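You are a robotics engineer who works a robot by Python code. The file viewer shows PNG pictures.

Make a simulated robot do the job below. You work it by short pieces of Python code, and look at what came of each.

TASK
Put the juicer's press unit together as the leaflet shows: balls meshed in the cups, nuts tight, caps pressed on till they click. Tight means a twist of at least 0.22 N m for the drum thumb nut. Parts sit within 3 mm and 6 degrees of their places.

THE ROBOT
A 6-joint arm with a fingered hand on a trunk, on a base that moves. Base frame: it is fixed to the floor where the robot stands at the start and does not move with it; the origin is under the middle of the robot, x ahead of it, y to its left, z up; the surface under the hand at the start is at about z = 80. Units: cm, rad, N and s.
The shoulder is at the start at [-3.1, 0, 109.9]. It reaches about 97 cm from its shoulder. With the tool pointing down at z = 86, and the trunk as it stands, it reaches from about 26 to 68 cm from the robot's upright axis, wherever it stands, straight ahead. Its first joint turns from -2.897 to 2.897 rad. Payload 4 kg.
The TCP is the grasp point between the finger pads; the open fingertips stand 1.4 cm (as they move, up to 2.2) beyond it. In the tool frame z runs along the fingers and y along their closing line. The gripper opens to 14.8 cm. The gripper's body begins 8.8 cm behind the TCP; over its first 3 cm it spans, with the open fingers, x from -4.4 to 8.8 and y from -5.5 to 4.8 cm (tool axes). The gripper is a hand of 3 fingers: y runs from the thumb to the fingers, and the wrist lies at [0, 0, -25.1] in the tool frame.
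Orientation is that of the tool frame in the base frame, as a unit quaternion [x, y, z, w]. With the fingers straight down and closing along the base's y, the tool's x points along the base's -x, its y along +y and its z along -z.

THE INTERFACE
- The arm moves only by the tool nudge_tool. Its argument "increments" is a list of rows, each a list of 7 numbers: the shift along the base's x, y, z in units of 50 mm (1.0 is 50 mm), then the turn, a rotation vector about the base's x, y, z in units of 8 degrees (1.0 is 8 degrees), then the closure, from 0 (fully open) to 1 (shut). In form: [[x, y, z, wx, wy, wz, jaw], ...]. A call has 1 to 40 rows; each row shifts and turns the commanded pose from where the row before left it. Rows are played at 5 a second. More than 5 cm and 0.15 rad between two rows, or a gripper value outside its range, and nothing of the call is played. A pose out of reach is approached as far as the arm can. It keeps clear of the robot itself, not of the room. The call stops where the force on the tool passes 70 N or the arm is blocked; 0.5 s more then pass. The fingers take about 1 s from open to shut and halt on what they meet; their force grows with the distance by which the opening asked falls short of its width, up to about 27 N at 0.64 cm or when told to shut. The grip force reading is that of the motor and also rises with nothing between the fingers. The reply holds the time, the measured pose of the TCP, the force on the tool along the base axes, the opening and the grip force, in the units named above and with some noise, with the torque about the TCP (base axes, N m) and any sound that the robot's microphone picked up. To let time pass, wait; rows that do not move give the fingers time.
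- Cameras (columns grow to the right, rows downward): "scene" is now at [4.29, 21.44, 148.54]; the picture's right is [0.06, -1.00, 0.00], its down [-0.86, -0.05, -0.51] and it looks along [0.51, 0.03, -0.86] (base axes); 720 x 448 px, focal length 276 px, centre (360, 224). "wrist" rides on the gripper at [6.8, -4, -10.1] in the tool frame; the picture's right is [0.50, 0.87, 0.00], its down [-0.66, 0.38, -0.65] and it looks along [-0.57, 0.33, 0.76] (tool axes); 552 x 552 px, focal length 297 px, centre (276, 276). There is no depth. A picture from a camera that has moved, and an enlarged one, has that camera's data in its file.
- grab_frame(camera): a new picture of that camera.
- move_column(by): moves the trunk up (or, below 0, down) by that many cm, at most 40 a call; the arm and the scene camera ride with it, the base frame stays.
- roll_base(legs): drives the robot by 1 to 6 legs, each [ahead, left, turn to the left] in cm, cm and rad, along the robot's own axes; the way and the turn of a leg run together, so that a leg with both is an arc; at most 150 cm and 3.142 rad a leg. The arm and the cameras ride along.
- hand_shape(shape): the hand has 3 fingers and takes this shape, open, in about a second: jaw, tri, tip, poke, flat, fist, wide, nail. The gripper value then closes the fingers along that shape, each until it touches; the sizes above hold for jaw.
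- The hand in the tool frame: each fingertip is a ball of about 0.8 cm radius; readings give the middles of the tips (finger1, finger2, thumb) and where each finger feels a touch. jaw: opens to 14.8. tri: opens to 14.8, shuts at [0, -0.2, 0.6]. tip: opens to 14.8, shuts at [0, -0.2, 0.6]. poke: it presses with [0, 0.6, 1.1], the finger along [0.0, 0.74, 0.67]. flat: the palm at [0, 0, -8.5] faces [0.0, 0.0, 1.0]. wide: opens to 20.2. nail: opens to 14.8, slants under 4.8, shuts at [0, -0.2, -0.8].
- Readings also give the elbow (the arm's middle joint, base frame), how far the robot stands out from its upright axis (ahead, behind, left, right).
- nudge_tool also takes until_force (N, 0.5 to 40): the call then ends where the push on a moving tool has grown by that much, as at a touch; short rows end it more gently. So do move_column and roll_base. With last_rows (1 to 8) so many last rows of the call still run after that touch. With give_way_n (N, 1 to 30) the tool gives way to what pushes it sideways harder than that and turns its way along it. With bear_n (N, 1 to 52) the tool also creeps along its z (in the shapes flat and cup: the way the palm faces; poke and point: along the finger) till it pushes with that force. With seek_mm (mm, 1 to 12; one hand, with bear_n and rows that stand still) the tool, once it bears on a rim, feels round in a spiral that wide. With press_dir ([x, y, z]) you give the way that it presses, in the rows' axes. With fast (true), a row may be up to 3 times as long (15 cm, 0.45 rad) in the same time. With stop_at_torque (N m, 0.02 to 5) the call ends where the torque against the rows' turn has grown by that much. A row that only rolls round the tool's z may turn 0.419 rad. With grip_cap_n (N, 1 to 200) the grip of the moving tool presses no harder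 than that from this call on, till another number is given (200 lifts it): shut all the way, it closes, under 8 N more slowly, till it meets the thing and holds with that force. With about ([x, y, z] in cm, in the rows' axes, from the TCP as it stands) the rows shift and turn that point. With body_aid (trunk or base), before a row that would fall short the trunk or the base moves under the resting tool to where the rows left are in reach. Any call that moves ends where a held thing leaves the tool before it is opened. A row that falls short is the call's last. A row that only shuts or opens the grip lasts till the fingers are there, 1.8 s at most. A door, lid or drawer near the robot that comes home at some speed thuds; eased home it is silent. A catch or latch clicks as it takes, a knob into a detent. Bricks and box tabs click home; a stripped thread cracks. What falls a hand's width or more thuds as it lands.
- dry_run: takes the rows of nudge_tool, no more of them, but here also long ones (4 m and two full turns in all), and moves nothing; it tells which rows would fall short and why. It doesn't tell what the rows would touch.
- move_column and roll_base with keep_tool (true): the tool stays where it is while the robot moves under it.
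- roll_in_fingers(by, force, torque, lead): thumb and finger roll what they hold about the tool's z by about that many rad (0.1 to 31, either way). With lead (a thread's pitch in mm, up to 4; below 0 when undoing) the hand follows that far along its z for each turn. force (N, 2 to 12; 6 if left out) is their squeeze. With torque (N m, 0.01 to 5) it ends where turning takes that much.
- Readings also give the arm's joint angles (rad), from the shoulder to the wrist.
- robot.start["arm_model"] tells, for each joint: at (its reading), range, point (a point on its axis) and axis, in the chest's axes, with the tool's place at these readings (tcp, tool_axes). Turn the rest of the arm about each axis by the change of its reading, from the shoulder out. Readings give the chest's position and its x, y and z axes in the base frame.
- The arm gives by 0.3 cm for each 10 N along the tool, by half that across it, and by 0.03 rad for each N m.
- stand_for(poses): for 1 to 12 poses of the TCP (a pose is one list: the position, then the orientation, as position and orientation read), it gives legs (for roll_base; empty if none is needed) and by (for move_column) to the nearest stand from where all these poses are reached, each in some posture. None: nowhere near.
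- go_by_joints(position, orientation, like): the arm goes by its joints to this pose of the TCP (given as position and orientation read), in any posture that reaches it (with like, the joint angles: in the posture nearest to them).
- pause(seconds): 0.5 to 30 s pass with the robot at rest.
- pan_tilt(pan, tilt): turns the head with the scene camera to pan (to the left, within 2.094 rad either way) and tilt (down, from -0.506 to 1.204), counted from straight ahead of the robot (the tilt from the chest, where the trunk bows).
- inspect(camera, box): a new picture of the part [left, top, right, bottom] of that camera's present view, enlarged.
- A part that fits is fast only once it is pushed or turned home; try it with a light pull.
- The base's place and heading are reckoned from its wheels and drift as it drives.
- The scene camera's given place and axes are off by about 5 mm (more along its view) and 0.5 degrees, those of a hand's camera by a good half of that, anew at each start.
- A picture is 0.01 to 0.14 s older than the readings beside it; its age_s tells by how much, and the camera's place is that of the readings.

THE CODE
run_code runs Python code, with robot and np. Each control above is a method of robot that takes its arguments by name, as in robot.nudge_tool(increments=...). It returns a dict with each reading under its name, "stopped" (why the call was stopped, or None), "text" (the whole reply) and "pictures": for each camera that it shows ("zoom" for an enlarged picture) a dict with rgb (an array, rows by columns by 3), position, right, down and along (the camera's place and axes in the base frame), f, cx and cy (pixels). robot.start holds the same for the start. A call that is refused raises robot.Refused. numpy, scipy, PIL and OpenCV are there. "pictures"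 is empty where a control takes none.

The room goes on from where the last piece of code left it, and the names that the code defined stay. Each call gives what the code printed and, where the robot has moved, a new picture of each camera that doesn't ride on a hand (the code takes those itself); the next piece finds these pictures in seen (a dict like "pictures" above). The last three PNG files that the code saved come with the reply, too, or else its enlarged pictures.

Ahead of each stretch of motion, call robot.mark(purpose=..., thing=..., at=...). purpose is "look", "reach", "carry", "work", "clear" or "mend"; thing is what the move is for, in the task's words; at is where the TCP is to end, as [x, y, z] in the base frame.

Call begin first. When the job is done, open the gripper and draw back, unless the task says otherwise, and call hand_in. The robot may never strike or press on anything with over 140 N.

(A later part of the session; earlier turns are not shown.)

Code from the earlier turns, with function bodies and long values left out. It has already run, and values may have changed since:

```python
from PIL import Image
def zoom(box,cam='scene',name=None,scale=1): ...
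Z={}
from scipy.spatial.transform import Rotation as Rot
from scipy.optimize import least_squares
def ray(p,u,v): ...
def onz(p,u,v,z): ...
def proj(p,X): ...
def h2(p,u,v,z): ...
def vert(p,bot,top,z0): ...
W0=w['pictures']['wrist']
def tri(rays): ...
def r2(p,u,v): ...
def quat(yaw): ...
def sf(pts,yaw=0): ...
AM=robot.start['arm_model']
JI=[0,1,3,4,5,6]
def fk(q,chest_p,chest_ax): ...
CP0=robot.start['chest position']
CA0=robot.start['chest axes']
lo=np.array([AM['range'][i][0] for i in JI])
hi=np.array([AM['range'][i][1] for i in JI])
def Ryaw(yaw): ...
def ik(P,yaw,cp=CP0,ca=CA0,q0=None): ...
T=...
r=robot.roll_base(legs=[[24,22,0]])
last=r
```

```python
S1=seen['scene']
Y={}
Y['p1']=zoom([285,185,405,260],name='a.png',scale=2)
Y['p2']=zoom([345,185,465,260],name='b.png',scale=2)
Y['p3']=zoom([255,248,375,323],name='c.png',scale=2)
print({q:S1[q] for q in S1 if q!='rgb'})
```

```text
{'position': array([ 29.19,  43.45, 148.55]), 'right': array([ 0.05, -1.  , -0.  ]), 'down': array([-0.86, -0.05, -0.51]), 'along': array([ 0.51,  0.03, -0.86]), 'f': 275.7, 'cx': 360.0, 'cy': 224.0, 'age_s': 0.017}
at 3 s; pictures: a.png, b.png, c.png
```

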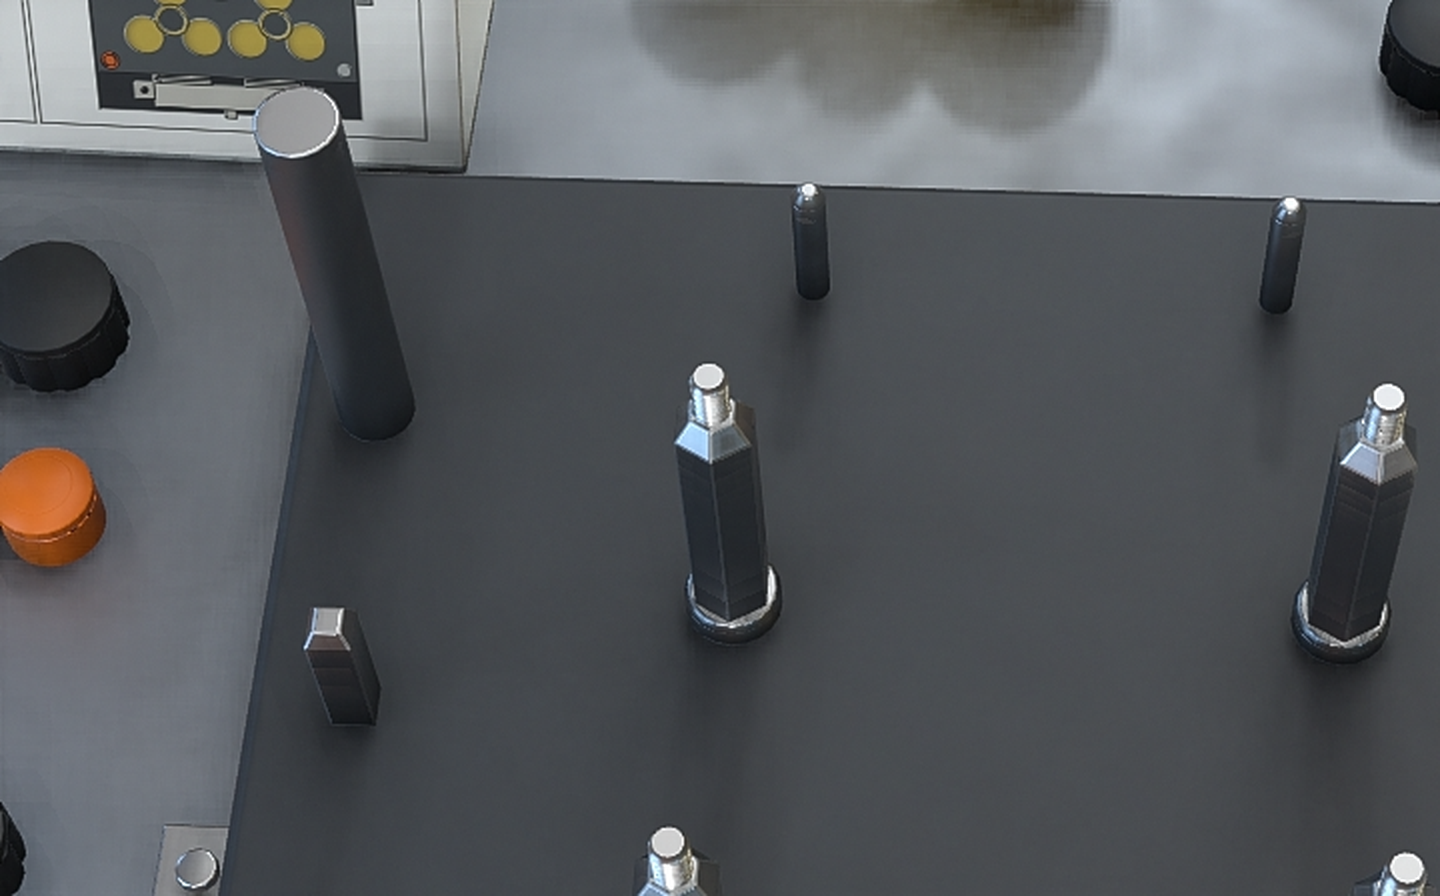

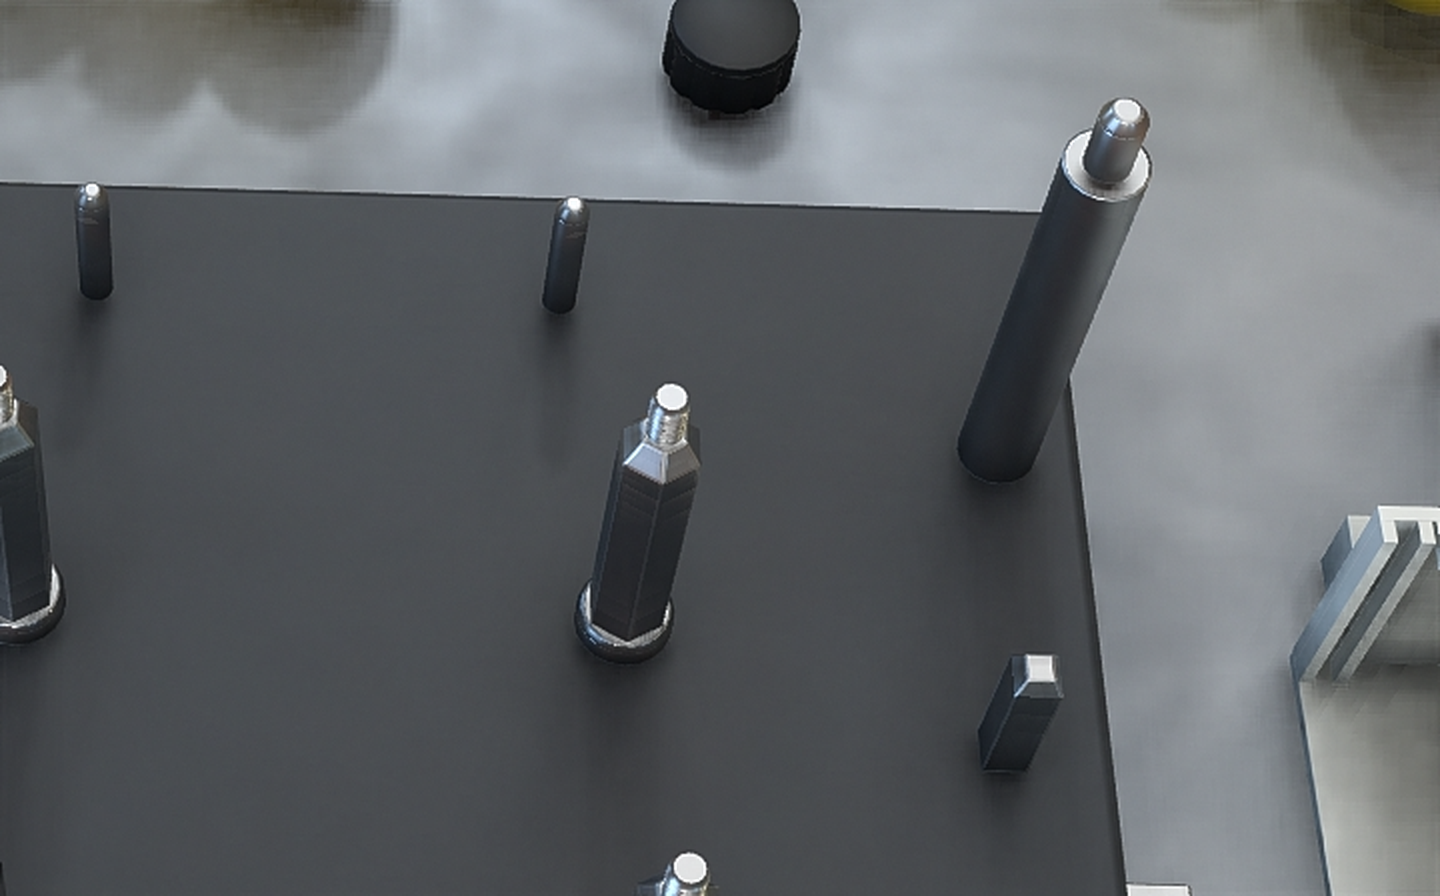

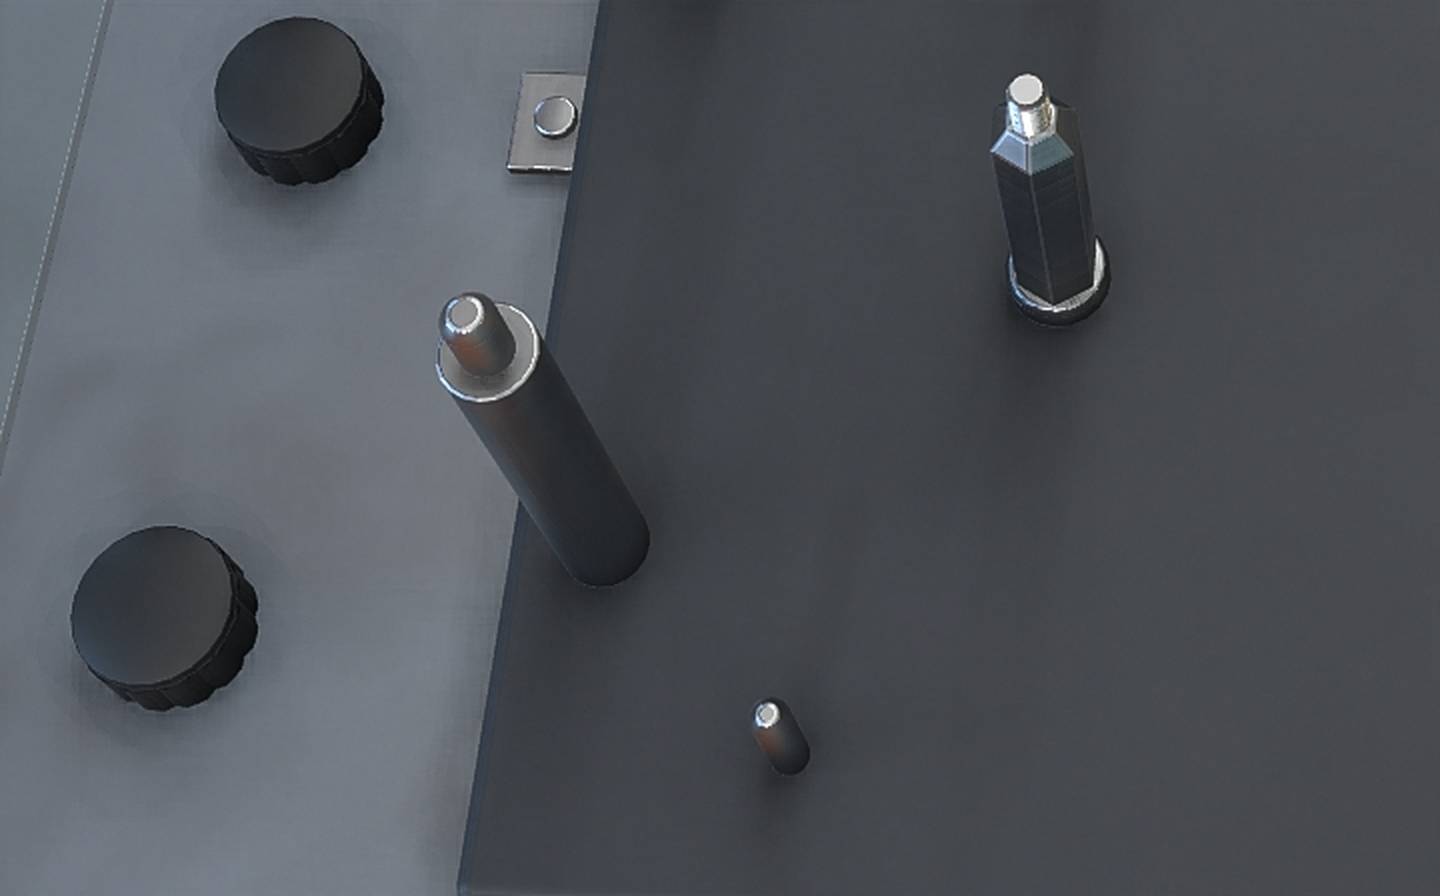

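```python
Y['p4']=zoom([380,250,500,325],name='a.png',scale=2)
Y['r1']=zoom([490,200,610,275],name='b.png',scale=2)
W1=robot.grab_frame(camera='wrist')['pictures']['wrist']; Image.fromarray(W1['rgb']).resize((1104,1104),Image.LANCZOS).save('c.png')
Y['k1']=zoom([320,135,440,210]);Y['k2']=zoom([430,140,550,215]);Y['k3']=zoom([455,150,575,225]);Y['r2']=zoom([495,270,615,345]);Y['r3']=zoom([545,260,665,335]);Y['t1']=zoom([420,205,540,280])
Y['l1']=zoom([200,190,320,265]);Y['l2']=zoom([200,255,320,330]);Y['l3']=zoom([140,190,260,265]);Y['p5']=zoom([285,275,405,350]);Y['p6']=zoom([380,275,500,350])
```

```text
at 3 s; pictures: a.png, b.png, c.png
```

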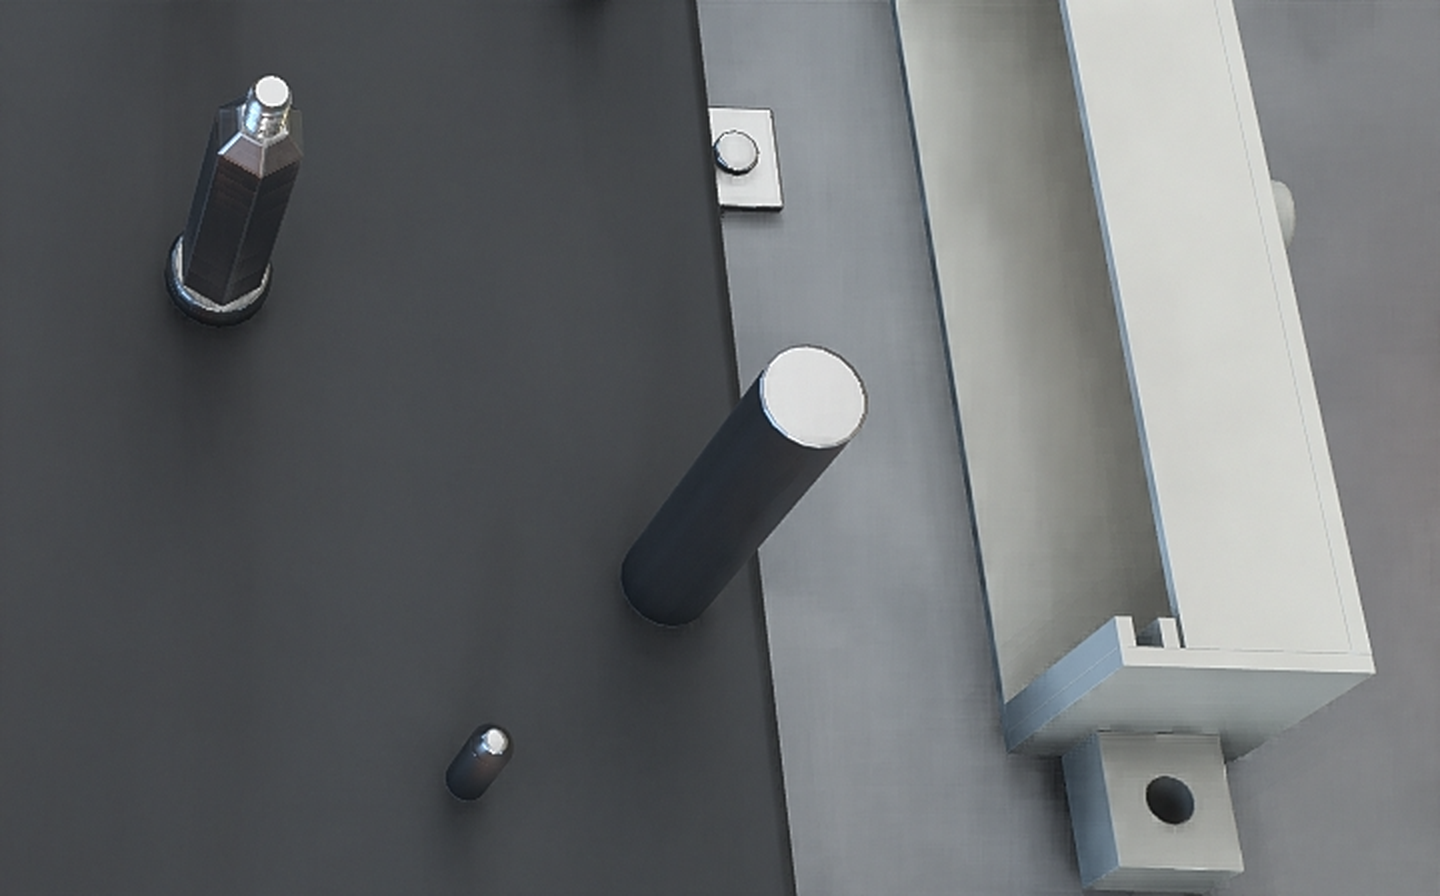

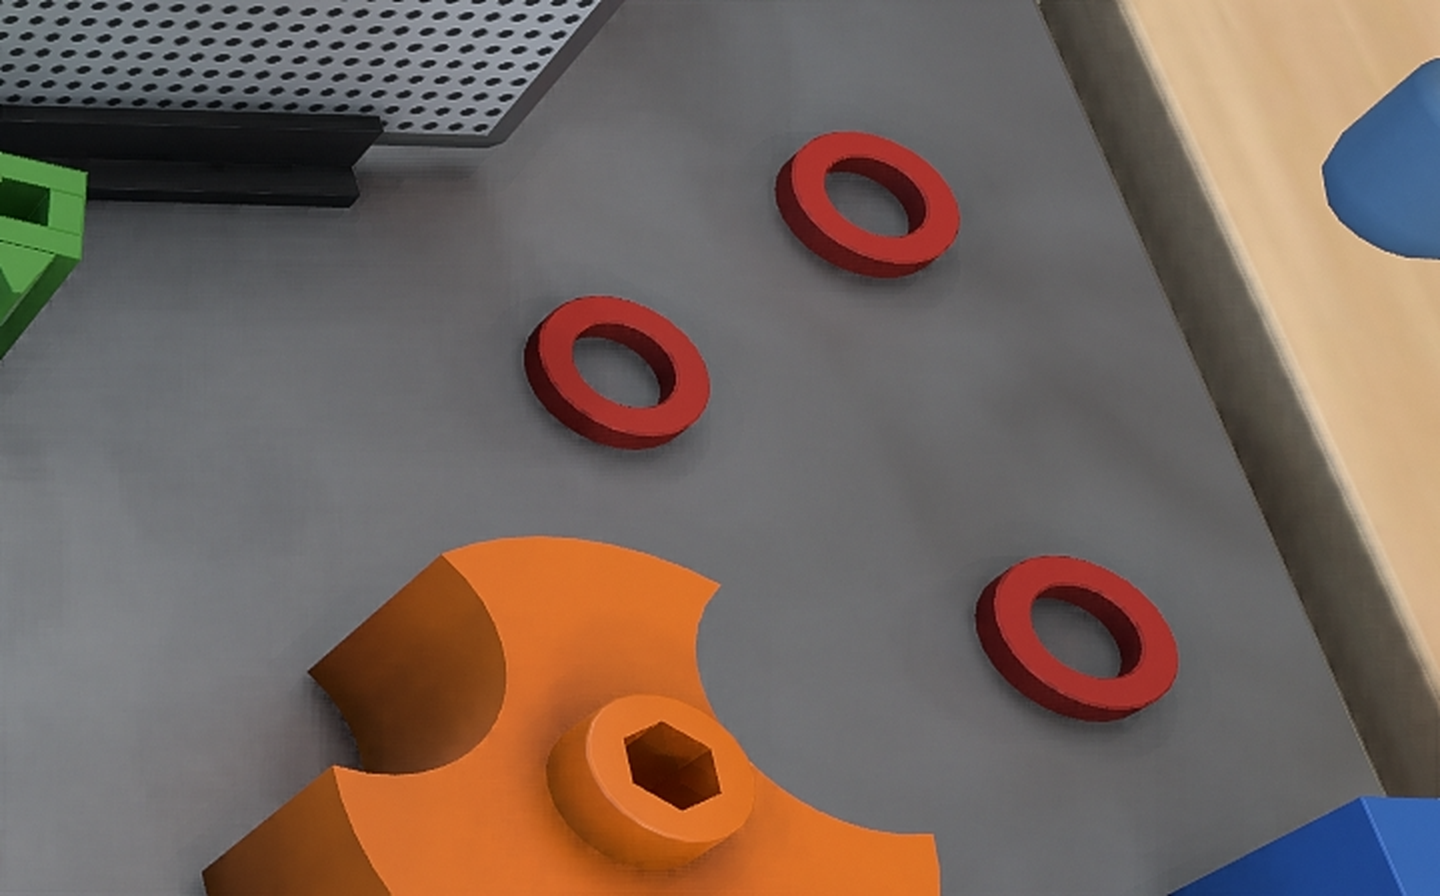

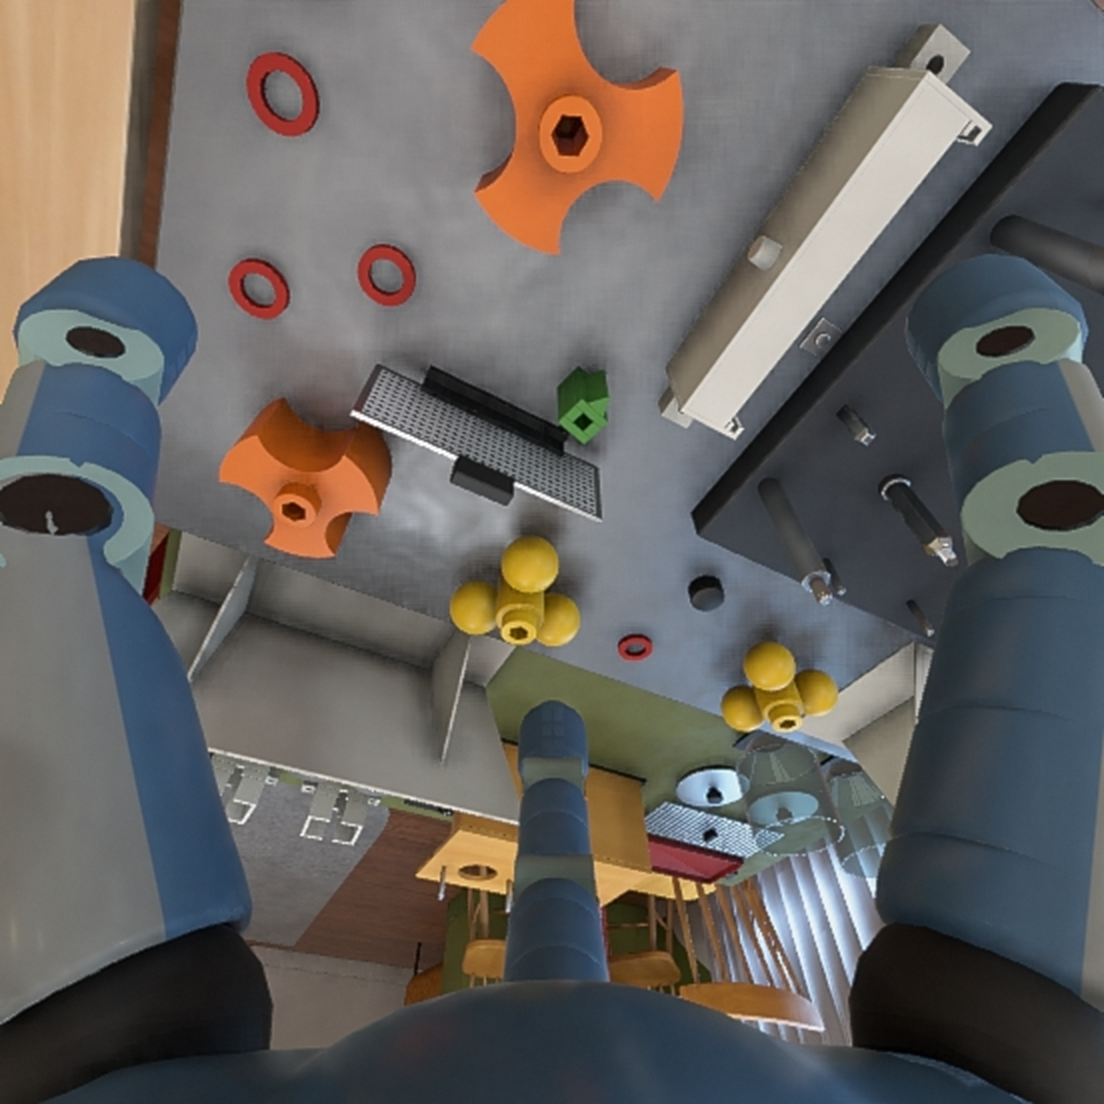

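```python
OBS=[]  # (name, cam, stand, pic-meta, u, v, sigma_px)
def meta(p): return {k:(np.array(p[k],float) if k in('position','right','down','along') else p[k]) for k in ('position','right','down','along','f','cx','cy')}
def add(name,cam,stand,p,u,v,s=2,sig=1.0): OBS.append((name,cam,stand,meta(p),u/s,v/s,sig))
for n,k,u,v in [('RL','b1',772,298),('RR','b1',1329,313),('RR','b2',553,373),('FL','b3',800,16),('FL','b1',681,613),('FR','b4',261,35),('FR','b1',1276,632),('postFR','b4',627,209),('postRL','b1',443,97),('postFL','b3',279,102),('postRR','b2',922,127),
  ('pinBL','b1',938,235),('pinBR','b2',567,304),('pinFL','b3',589,532),('pinFR','b4',441,569),('sqL','b1',485,538),('sqR','b2',892,634),('rivR','b4',794,243),('trayF','b4',1046,678),('o2','r2',520,172),('o1','r1',1031,203),('y2','r1',297,92),('y1','k1',428,317),
  ('ring4','r2',993,165),('ring2','r1',1029,807),('ring3','r1',1271,684),('ring1','k1',976,443),('g1','r1',484,633),('g2','r2',247,725),('blueF','r2',1298,642),('blueB','r2',1195,254),('cap2','r2',888,755),('nut1','k1',906,644)]: add(n,'s',0,Z[k],u,v)
for n,k,u,v in [('RL','p1',708,376),('RR','p1',1388,397),('RR','p2',672,397),('FL','p1',668,841),('FL','p3',1026,89),('FR','p1',1406,867),('FR','p4',271,91),('postRL','p1',297,122),('postRR','p2',1127,110),('postFL','p3',463,314),('postFR','p4',813,396),
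  ('pinBL','p1',808,190),('pinBR','p2',574,204),('pinFL','p3',767,713),('pinFR','p4',494,740),('sqL','p1',328,621),('sqR','p2',1040,668),('rivR','p4',737,151),('trayF','p4',1170,799),('o2','r1',673,765),('ring2','r1',624,365),('ring3','r1',875,197),('ring4','r1',1086,633)]: add(n,'s',1,Y[k],u,v)
for n,u,v in [('blueF',529,386),('blueB',463,504),('cap2',623,398),('ring4',454,532),('ring2',504,607),('ring3',418,612),('o2',637,594),('o1',432,745),('g2',820,490),('g1',632,696),('ring1',656,793),('y1',769,854),('trayF',856,531)]: add(n,'w',0,W0,u,v,sig=0.6)
for n,u,v in [('o2',570,134),('ring4',281,95),('ring2',386,275),('ring3',258,289),('o1',294,511),('y2',518,632),('y1',787,722),('g1',584,422),('ring1',635,648),('trayF',935,63),('rivR',823,340),('nut1',707,596)]: add(n,'w',1,W1,u,v,sig=0.6)
CAL={'s':np.zeros(6),'w':np.zeros(6)}; STAND={0:np.zeros(3),1:np.zeros(3)}; REF=1; PT={}
def corr(p,cam,stand=None,cal=None,st=None):
    cal=CAL[cam] if cal is None else cal
    Rm=np.stack([p['right'],p['down'],p['along']],1).astype(float)
    U,_,Vt=np.linalg.svd(Rm);Rm=U@Vt
    pos=np.array(p['position'],float)+Rm@cal[:3];Rm=Rm@Rot.from_rotvec(cal[3:]).as_matrix()
    if st is None and stand is not None: st=STAND[stand]
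    if st is not None:
        Rz=Rot.from_euler('z',st[2]).as_matrix();c=np.array([55,30,0.])
        pos=Rz@(pos-c)+c+np.array([st[0],st[1],0]);Rm=Rz@Rm
    q=dict(p);q.update(position=pos,right=Rm[:,0],down=Rm[:,1],along=Rm[:,2]);return q
SAMEZ=[['RL','RR','FL','FR'],['ring1','ring2','ring3','ring4'],['postFR','postRL'],['postFL','postRR'],['pinBL','pinBR'],['pinFL','pinFR'],['sqL','sqR'],['blueF','blueB'],['o1','o2'],['y1','y2'],['g1','g2']]
ZFIX={}
def ba(verbose=True):
    names=sorted({o[0] for o in OBS}); 
    for n in names:
        if n not in PT:
            rs=[ray(corr(o[3],o[1],o[2]),o[4],o[5]) for o in OBS if o[0]==n]
            PT[n]=tri(rs)[0] if len(rs)>1 else rs[0][0]+rs[0][1]*20
    sts=[s for s in STAND if s!=REF]
    x0=np.r_[CAL['s'],CAL['w'],np.ravel([STAND[s] for s in sts]),np.ravel([PT[n] for n in names])]
    ni={n:i for i,n in enumerate(names)};o0=12+3*len(sts)
    views={}
    for i,o in enumerate(OBS): views.setdefault((o[1],o[2],tuple(o[3]['position']),tuple(o[3]['along']),o[3]['cx'],o[3]['cy']),[]).append(i)
    def f(x):
        cal={'s':x[:6],'w':x[6:12]};st={s:x[12+3*i:15+3*i] for i,s in enumerate(sts)};st[REF]=np.zeros(3);P=x[o0:].reshape(-1,3)
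        res=np.zeros((len(OBS),2))
        for k,idx in views.items():
            o=OBS[idx[0]];q=corr(o[3],o[1],cal=cal[o[1]],st=st[o[2]])
            res[idx]=(proj(q,P[[ni[OBS[i][0]] for i in idx]])-np.array([[OBS[i][4],OBS[i][5]] for i in idx]))/np.array([[OBS[i][6]] for i in idx])
        pr=np.r_[x[:3]/[.5,.5,.8],x[3:6]/.009,x[6:9]/[.3,.3,.45],x[9:12]/.005,np.ravel([st[s]/[1,1,.02] for s in sts])]
        zz=[(P[ni[a],2]-P[ni[g[0]],2])/.03 for g in SAMEZ for a in g[1:] if a in ni and g[0] in ni]+[(P[ni[a],2]-z)/.04 for a,z in ZFIX.items() if a in ni]
        return np.r_[res.ravel(),pr,zz]
    s=least_squares(f,x0,x_scale='jac',loss='soft_l1',f_scale=2);x=s.x
    CAL['s']=x[:6];CAL['w']=x[6:12];STAND[REF]=np.zeros(3)
    for i,k in enumerate(sts): STAND[k]=x[12+3*i:15+3*i]
    for n in names: PT[n]=x[o0+3*ni[n]:o0+3*ni[n]+3]
    res=f(x)[:2*len(OBS)].reshape(-1,2)
    if verbose:
        print('rms',np.sqrt((res**2).mean()).round(2),'S',CAL['s'][:3],np.degrees(CAL['s'][3:]),'W',CAL['w'][:3],np.degrees(CAL['w'][3:]),{k:(v[:2].round(2).tolist(),round(float(np.degrees(v[2])),2)) for k,v in STAND.items()})
        for o,e in zip(OBS,res):
            if np.linalg.norm(e)>2.5: print('  big',o[0],o[1],o[2],e)
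    return res
res=ba()
for n,p in PT.items(): print(n,p)
```

```text
rms 0.47 S [ 0.    0.25 -0.34] [ 0.24 -0.72 -0.13] W [-0.06  0.06  0.1 ] [ 0.15 -0.06  0.23] {0: ([0.14, 0.37], -0.05), 1: ([0.0, 0.0], 0.0)}
FL [53.82 49.83 93.12]
FR [54.09 36.27 93.12]
RL [64.01 50.03 93.12]
RR [64.28 36.46 93.12]
blueB [ 56.57 -14.48  86.25]
blueF [ 45.57 -14.65  86.25]
cap2 [44.79 -7.13 81.75]
g1 [70.73 11.2  85.94]
g2 [42.08  8.65 85.95]
nut1 [83.33 33.3  81.67]
o1 [86.93 -4.39 87.69]
o2 [56.86  1.85 87.69]
pinBL [72.65 48.87 87.59]
pinBR [72.89 37.89 87.59]
pinFL [43.77 54.14 86.76]
pinFR [44.21 31.59 86.76]
postFL [47.61 58.39 96.65]
postFR [48.23 27.47 94.82]
postRL [68.6  58.8  94.83]
postRR [69.23 27.87 96.65]
ring1 [93.81 32.13 80.9 ]
ring2 [70.19 -4.49 80.9 ]
ring3 [ 75.31 -11.8   80.9 ]
ring4 [ 63.77 -12.86  80.9 ]
rivR [58.88 24.44 80.79]
sqL [60.92 58.13 87.64]
sqR [61.54 28.21 87.64]
trayF [44.99 17.68 82.28]
y1 [89.9  47.89 87.47]
y2 [91.05 16.44 87.46]
at 3 s; pictures: none, as the robot has not moved
```

```python
ST={'yaw':0.0,'c':0.0}
def upd(r):
    global last
    last=r
    R=Rot.from_quat(r['orientation']).as_matrix()
    y=np.degrees(np.arctan2(-R[1,0],-R[0,0])); ST['yaw']=y+360*np.round((ST['yaw']-y)/360)
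    return r
def brief(r,extra=()):
    R=Rot.from_quat(r['orientation']).as_matrix()
    print('t',r['time_s'],'p',r['position'],'yaw %.1f'%ST['yaw'],'tilt',np.degrees(R[:2,2]).round(2),'F',r['contact_force'],'T',r['wrist_torque'],'w',r['grip_width'],'gf',r['grip_force'],'STOP:' if r['stopped'] else '',r['stopped'] or '')
    known=('time_s','position','orientation','contact_force','wrist_torque','grip_width','grip_force','shape','fingertips','joint angles','elbow','trunk travel','robot x','stands out','chest','head pan')
    for l in r['text'].split('\n'):
        if l.strip() and (not l.startswith(known) or l.startswith(tuple(extra))): print('   ',l)
def clo(w): return float(np.clip(1-w/14.8,0,1))
def plan(wps,vmax=4.0,rad=5.0,wmax=7.8,start=None,R1=None,ramp=2.5):
    """wps: list of (xyz, yaw|None, closure|None). Rounded corners, eased ends."""
    st=last if start is None else start
    P=[np.r_[st['position'],ST['yaw'],ST['c']]]
    for p,y,c in wps: P.append(np.r_[p,np.nan if y is None else y,np.nan if c is None else c])
    P=np.array(P,float);s=np.r_[0,np.cumsum(np.linalg.norm(np.diff(P[:,:3],axis=0),axis=1)+1e-6)]
    for j in (3,4):
        ok=~np.isnan(P[:,j]);P[:,j]=np.interp(s,s[ok],P[ok,j])
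    pts=[P[0]]
    for i in range(1,len(P)-1):
        l0=s[i]-s[i-1];l1=s[i+1]-s[i];rr=min(rad,l0*(0.5 if i>1 else 0.7),l1*(0.5 if i<len(P)-2 else 0.7))
        a=P[i]+(P[i-1]-P[i])*rr/l0;b=P[i]+(P[i+1]-P[i])*rr/l1
        for t in np.linspace(0,1,12): pts.append((1-t)**2*a+2*t*(1-t)*P[i]+t*t*b)
    pts.append(P[-1]);pts=np.array(pts);d=np.diff(pts,axis=0)
    cost=np.maximum.reduce([np.linalg.norm(d[:,:3],axis=1)/vmax,np.abs(d[:,3])/wmax,np.abs(d[:,4])/0.25])+1e-9
    u=np.r_[0,np.cumsum(cost)];L=u[-1]
    n=1
    while True:
        k=np.arange(n)+0.5;v=np.minimum(1,np.minimum(k,n-k)/ramp+0.05)
        if v.sum()>=L: break
        n+=1
    uu=np.r_[0,np.cumsum(v)]/v.sum()*L
    Q=np.stack([np.interp(uu,u,pts[:,j]) for j in range(5)],1)
    R0=Rot.from_quat(st['orientation']);err=(R0*Rot.from_quat(quat(Q[0,3])).inv()).as_rotvec()
    e1=np.zeros(3) if R1 is None else np.array(R1,float)
    Rs=[Rot.from_rotvec(err*(1-uu[i]/L)+e1*uu[i]/L)*Rot.from_quat(quat(Q[i,3])) for i in range(n+1)]
    return [np.r_[(Q[i+1,:3]-Q[i,:3])/5,(Rs[i+1]*Rs[i].inv()).as_rotvec()/np.radians(8),np.clip(Q[i+1,4],0,1)].tolist() for i in range(n)]
def play(rows,show=True,extra=(),**kw):
    for i in range(0,len(rows),40):
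        r=upd(robot.nudge_tool(increments=rows[i:i+40],**kw)); ST['c']=rows[min(i+39,len(rows)-1)][6]
        if r['stopped']: break
    if show: brief(r,extra)
    return r
def go(wps,vmax=4.0,rad=5.0,check=True,R1=None,extra=(),**kw):
    rows=plan(wps,vmax,rad,R1=R1)
    if check and len(rows)<=40:
        d=robot.dry_run(increments=rows)['text']
        if not d.startswith('every row'): print('NOT RUN:',d); raise RuntimeError('reach')
    return play(rows,extra=extra,**kw)
def step(d=(0,0,0),n=1,c=None,dyaw=0,show=True,extra=(),**kw):
    c=ST['c'] if c is None else c
    return play([[d[0]/5/n,d[1]/5/n,d[2]/5/n,0,0,dyaw/8/n,c]]*n,show=show,extra=extra,**kw)
def wpic(name=None,box=None,scale=2):
    p=robot.grab_frame(camera='wrist')['pictures']['wrist'] if box is None else robot.inspect(camera='wrist',box=[int(b) for b in box])['pictures']['zoom']
    if name: Image.fromarray(p['rgb']).resize((int(p['rgb'].shape[1]*scale),int(p['rgb'].shape[0]*scale)),Image.LANCZOS).save(name)
    return p
def szoom(X,name=None,w=120,scale=2):
    p=corr(meta(robot.grab_frame(camera='scene')['pictures']['scene']),'s');u,v=proj(p,X);h=w*448/720
    l=int(np.clip(u-w/2,0,720-w));t=int(np.clip(v-h/2,0,448-h-1))
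    return zoom([l,t,l+w,t+h],name=name,scale=scale)
robot.mark(purpose='reach',thing='red ring',at=[75.3,-11.8,81.5])
upd(robot.hand_shape(shape='nail'))
r=go([((73,-9.5,100),None,None),((75.31,-11.8,89),-10,clo(4.8))],extra=('fingertips','joint','chest','robot x','trunk'))
W2=wpic('a.png'); s=szoom([75.3,-11.8,93],'b.png',w=180)
```

```text
t 6.2 p [75.35, -11.82, 88.94] yaw -10.1 tilt [-0.12 -0.1 ] F [0.5, -0.6, -0.2] T [0.0, 0.0, -0.02] w 5.09 gf 8.1  
    fingertips: [[2.8, 1.58, -0.91], [-2.8, 1.6, -0.75], [-0.02, -3.31, -0.67]]
    joint angles: [0.567, 0.801, 0.0, 1.203, 0.098, 1.012, -2.018]
    joints allow a turn about the tool's z of: [4.887, -0.873]
    trunk travel left (down, up): [-25.1, 6.6]
    robot x, y, heading: [24.72, 22.18, -0.007]
    chest position: [18.82, 22.12, 110.51]
    chest axes: [[0.9881, -0.0094, -0.1533], [0.0095, 1.0, 0.0], [0.1533, -0.0015, 0.9882]]
at 6 s; pictures: scene, a.png, b.png
```

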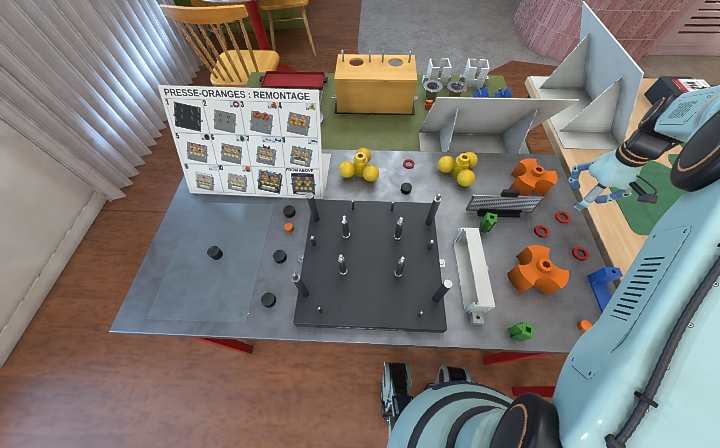

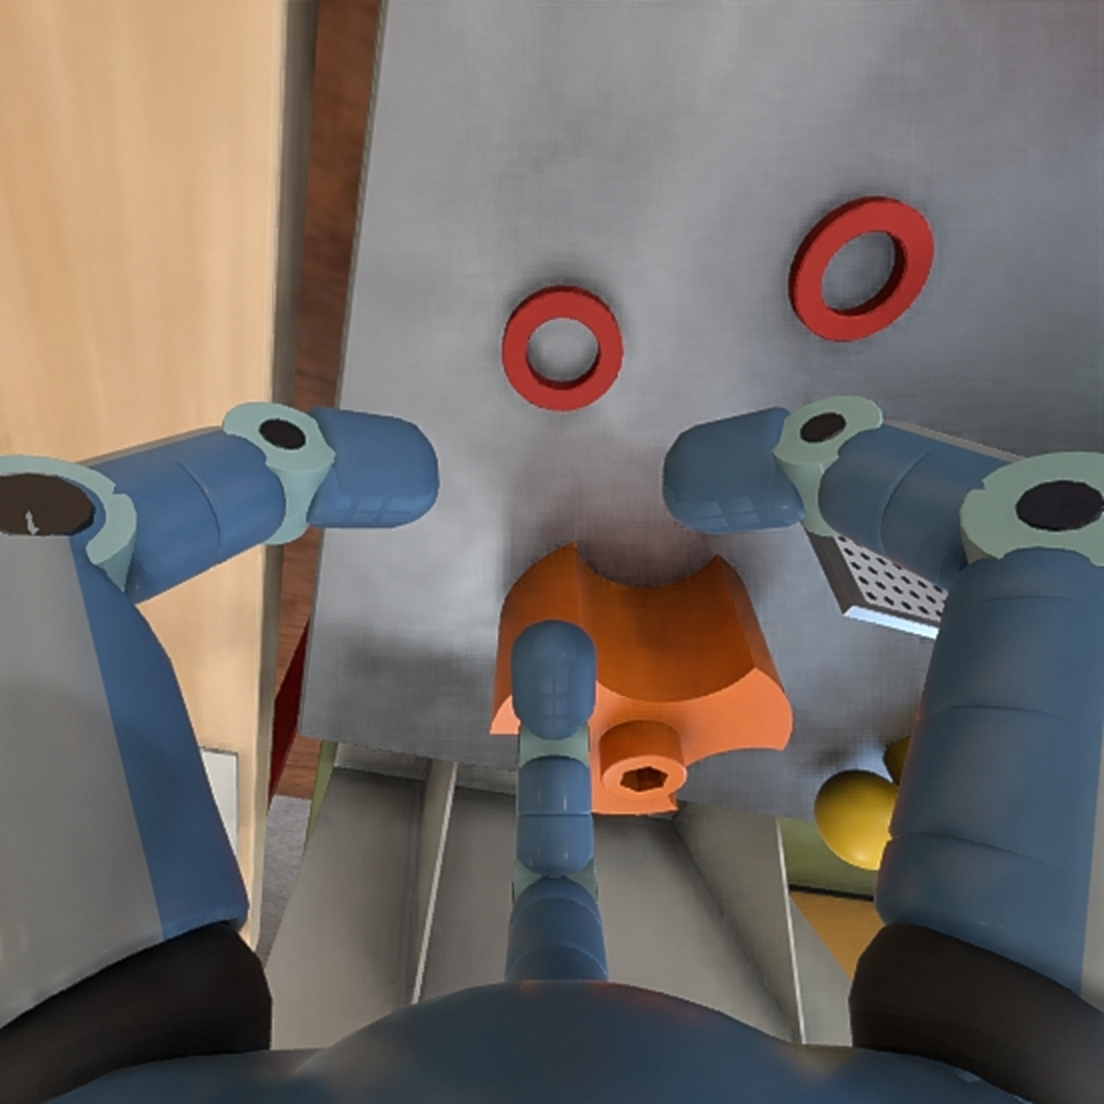

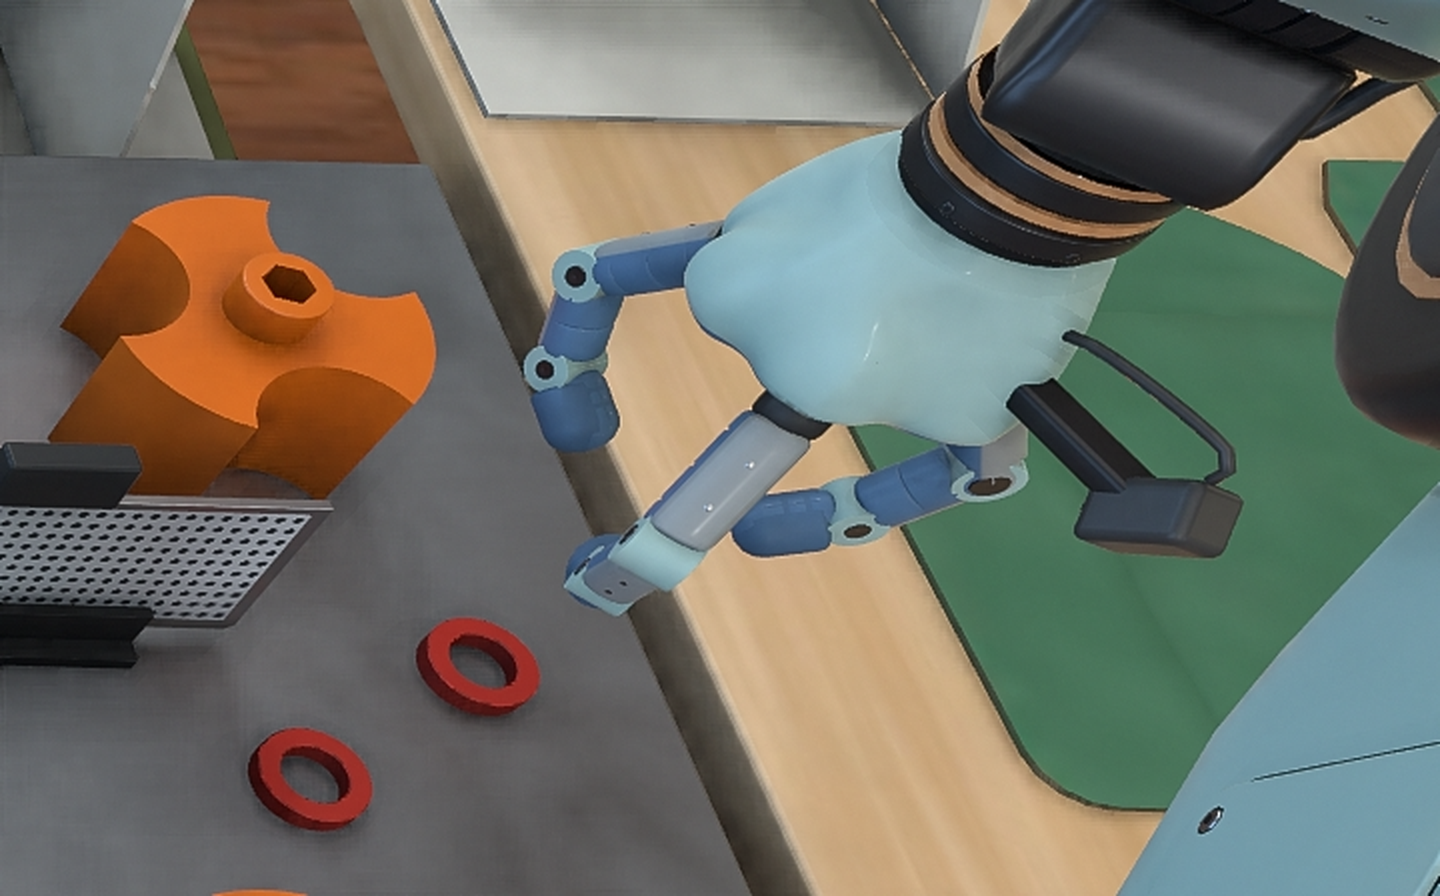

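```python
add('ring3','w',1,W2,563.5,353,sig=0.6);add('ring2','w',1,W2,865,273,sig=0.6);add('o1','w',1,W2,644,778,sig=0.6)
res=ba()
for n in ['ring1','ring2','ring3','ring4','o1','o2','RL','FR']: print(n,PT[n])
q=corr(meta(W2),'w');z=PT['ring3'][2]
print('OD',np.linalg.norm(h2(q,503,352,z)-h2(q,623,352,z)),'ID',np.linalg.norm(h2(q,527,353,z)-h2(q,600,353,z)))
q=corr(meta(Y['p3']),'s');print('collar',np.linalg.norm(h2(q,1006,277,83.6)-h2(q,1111,277,83.6)),'hex flats',np.linalg.norm(h2(q,991,152,91)-h2(q,1073,154,91)))
q=corr(meta(Y['r1']),'s');print('ring h',vert(q,(1076,644),(1086,633),z-0.7))
q=corr(meta(Y['p3']),'s');o,d=r2(q,1058,279);t=np.dot(PT['FL'][:2]-o[:2],d[:2])/np.dot(d[:2],d[:2]);print('shaft foot',o+t*d)
o,d=r2(q,601,539);t=np.dot(PT['postFL'][:2]-o[:2],d[:2])/np.dot(d[:2],d[:2]);print('post foot',o+t*d)
```

```text
rms 0.48 S [-0.13  0.11 -0.12] [ 0.16 -0.65  0.14] W [0.12 0.11 0.17] [0.28 0.   0.57] {0: ([0.17, 0.59], -0.04), 1: ([0.0, 0.0], 0.0)}
  big rivR w 1 [ 0.13 -2.54]
ring1 [93.51 32.11 81.04]
ring2 [69.86 -4.19 81.05]
ring3 [ 74.89 -11.48  81.04]
ring4 [ 63.45 -12.49  81.04]
o1 [86.51 -4.19 87.75]
o2 [56.69  2.13 87.76]
RL [64.01 50.04 93.24]
FR [54.08 36.4  93.24]
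OD 3.7068864763644584 ID 2.25756471554739
collar 2.1944584346594262 hex flats 1.5529018474757181
ring h (array([ 63.49, -12.74,  80.34]), array([ 63.56, -12.7 ,  80.78]))
shaft foot [53.87 49.92 83.71]
post foot [47.75 58.45 84.24]
at 6 s; pictures: none, as the robot has not moved
```

```python
r=go([((74.89,-11.48,84),None,None),((74.89,-11.48,81.7),-10,None)],vmax=3)
r=step((0,0,-2.0),n=8,until_force=3,extra=('fingertips',))
W3=wpic('a.png')
```

```text
t 7.6 p [74.88, -11.6, 81.82] yaw -10.1 tilt [-0.12 -0.1 ] F [-0.1, 0.4, 0.2] T [0.01, 0.0, -0.04] w 4.84 gf 0.1  
    joints allow a turn about the tool's z of: [4.887, -0.873]
t 9.9 p [74.97, -11.5, 79.94] yaw -10.1 tilt [-0.12 -0.1 ] F [-0.2, -0.2, 1.0] T [-0.01, 0.02, 0.01] w 4.84 gf 0.1 STOP: stopped in row 8: the force on the tool changed by as much as was asked; the commanded pose now lies on the row's line, as far along as the tool got
    fingertips: [[2.8, 1.58, -0.91], [-2.8, 1.6, -0.75], [0.0, -3.16, -0.8]]
    touch: [[2.43, 1.36, 0.07], -, -]
    joints allow a turn about the tool's z of: [5.061, -0.873]
    stopped in row 8: the force on the tool changed by as much as was asked; the commanded pose now lies on the row's line, as far along as the tool got
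at 10 s; pictures: scene, a.png
```

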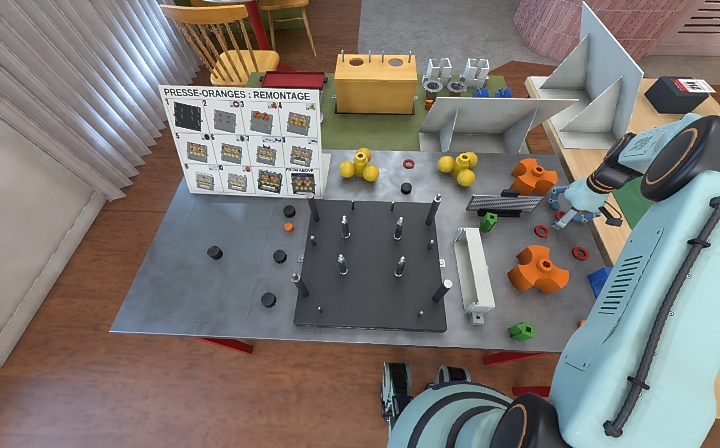

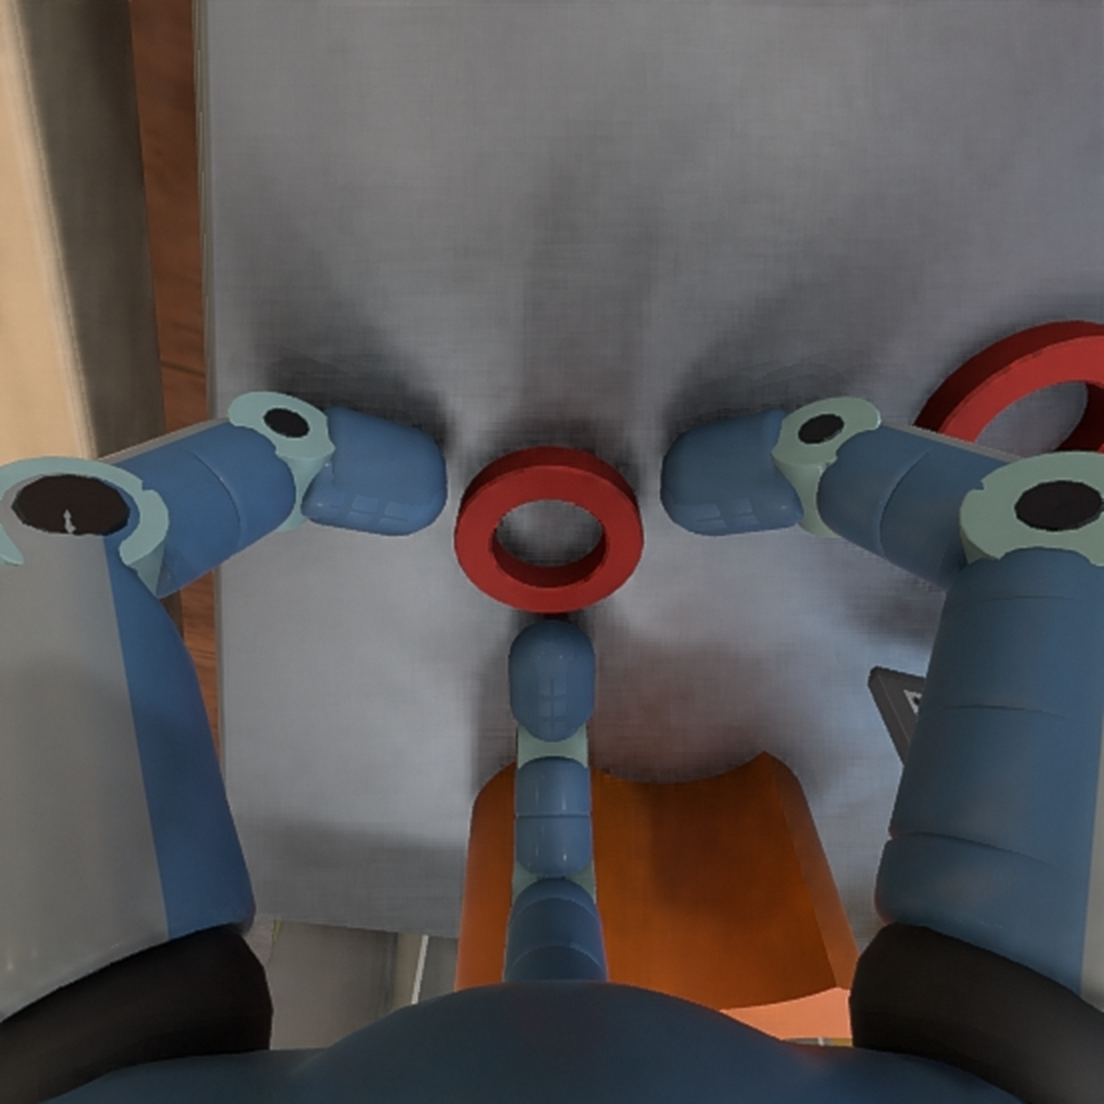

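```python
add('ring3','w',1,W3,549,541,sig=0.6)
r=step(n=3,c=1.0,grip_cap_n=5,bear_n=3,extra=('fingertips',))
r=step((0,0,2.4),n=3,extra=('fingertips',))
W4=wpic('a.png')
```

```text
t 11.4 p [74.8, -11.64, 79.89] yaw -10.1 tilt [-0.01 -0.11] F [0.2, 0.7, 3.0] T [0.0, -0.05, -0.01] w 3.5 gf 4.5  
    mean force: [-0.29, 0.09, 2.01]
    fingertips: [[2.18, 1.17, -0.91], [-2.17, 1.23, -0.92], [0.0, -2.51, -0.92]]
    touch: [[1.55, 1.02, -0.93], [-1.71, 0.9, -0.61], [0.08, -1.96, -0.69]]
    joints allow a turn about the tool's z of: [5.061, -0.873]
t 12.5 p [74.92, -11.6, 82.19] yaw -10.1 tilt [-0.12 -0.1 ] F [-0.1, -0.4, -0.2] T [0.01, 0.01, -0.02] w 3.46 gf 4.6  
    fingertips: [[2.18, 1.17, -0.91], [-2.24, 1.26, -0.76], [0.0, -2.51, -0.92]]
    touch: [[1.49, 0.97, -0.89], [-1.71, 0.88, -0.86], [0.04, -1.92, -0.93]]
    joints allow a turn about the tool's z of: [5.061, -0.873]
at 12 s; pictures: scene, a.png
```

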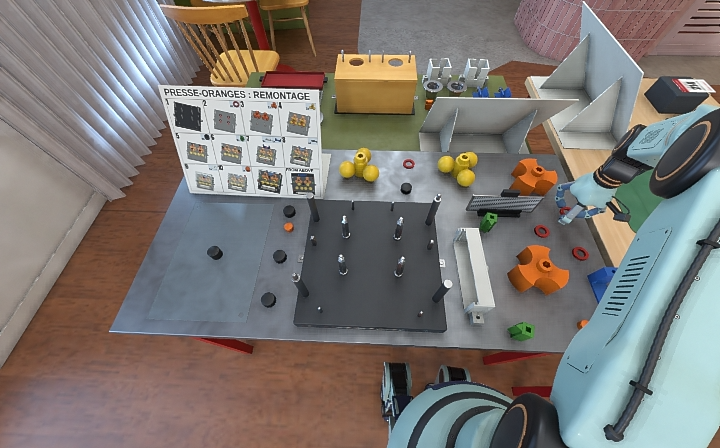

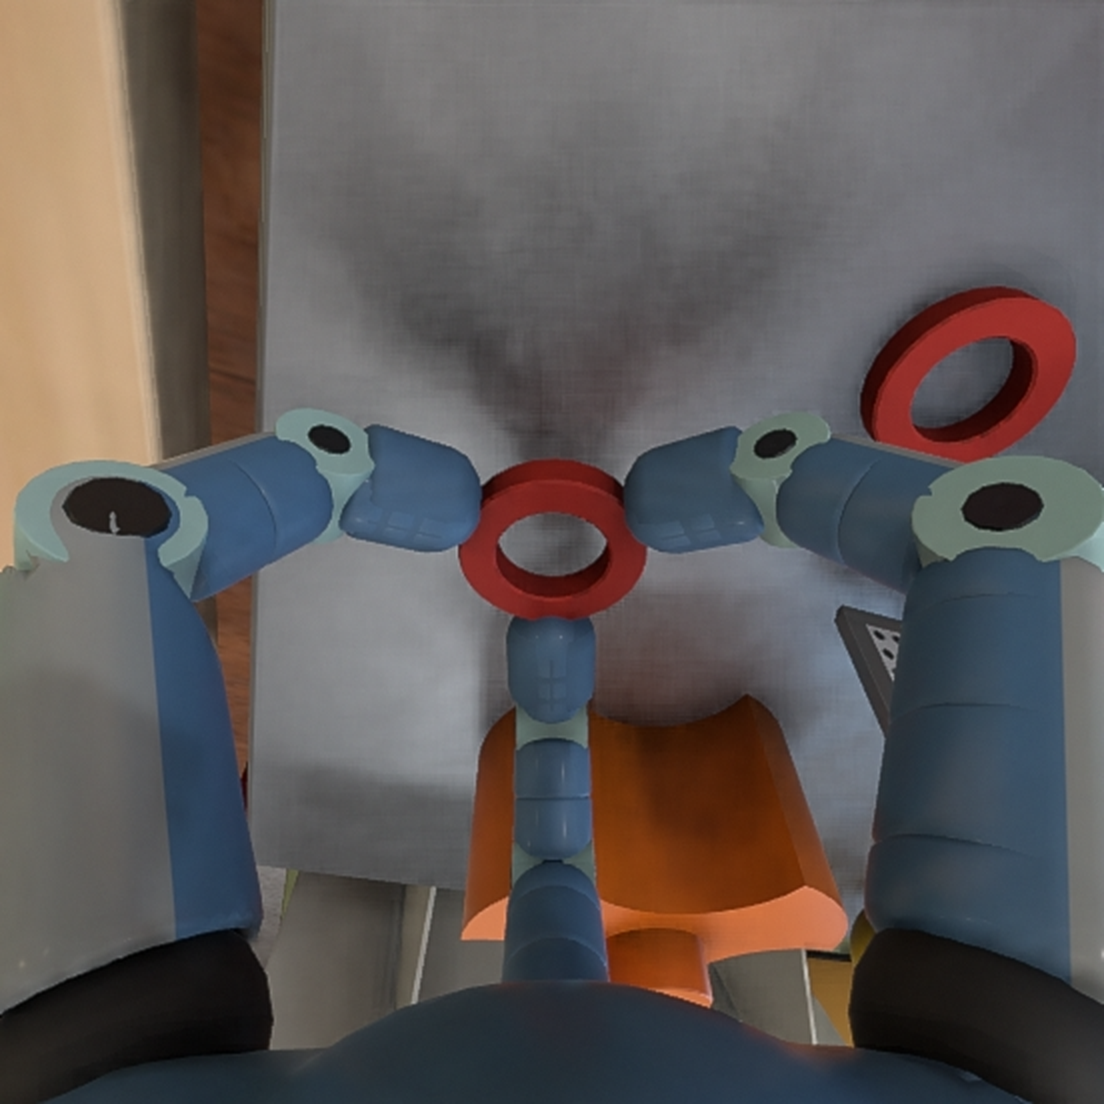

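```python
def mean_pose(n=6):
    rs=[robot.grab_frame(camera='wrist') for _ in range(n)]
    return rs
t=[robot.grab_frame(camera='wrist') for _ in range(4)]
print([list(x.keys()) for x in t][0]); print([x['pictures']['wrist']['position'] for x in t],[x.get('position') for x in t])
add('ring2','w',1,W4,971,396,sig=1.0)
ZFIX['ring3']=80.55
res=ba()
print(PT['RL'])
robot.mark(purpose='carry',thing='red ring',at=[64.0,50.0,85.5])
r=go([((74.5,-11,99),None,None),((66,28,102.5),None,None),((PT['RL'][0],PT['RL'][1],102),15,None),((PT['RL'][0],PT['RL'][1],98),15,None)],rad=8)
W5=wpic('a.png'); s=szoom([64,50,95],'b.png',w=120)
```

```text
['stopped', 'text', 'taken', 'pictures']
[array([ 67.46, -14.15,  92.33]), array([ 67.46, -14.15,  92.33]), array([ 67.46, -14.15,  92.33]), array([ 67.46, -14.15,  92.33])] [None, None, None, None]
rms 0.54 S [-0.21  0.2   0.22] [ 0.14 -0.68  0.12] W [ 0.05 -0.04  0.57] [0.31 0.08 0.57] {0: ([0.15, 0.54], -0.04), 1: ([0.0, 0.0], 0.0)}
  big rivR w 1 [ 0.12 -2.54]
  big ring2 w 1 [-2.59 -1.3 ]
[64.12 50.17 92.8 ]
t 17.4 p [64.19, 50.39, 97.97] yaw 14.9 tilt [-0.04  0.34] F [-0.6, 0.3, 0.5] T [0.0, 0.03, 0.01] w 3.44 gf 5.3  
    touch: [[1.46, 0.96, -0.92], [-1.69, 0.78, -0.9], [0.18, -1.95, -0.77]]
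    joints allow a turn about the tool's z of: [4.189, -1.745]
at 17 s; pictures: scene, a.png, b.png
```

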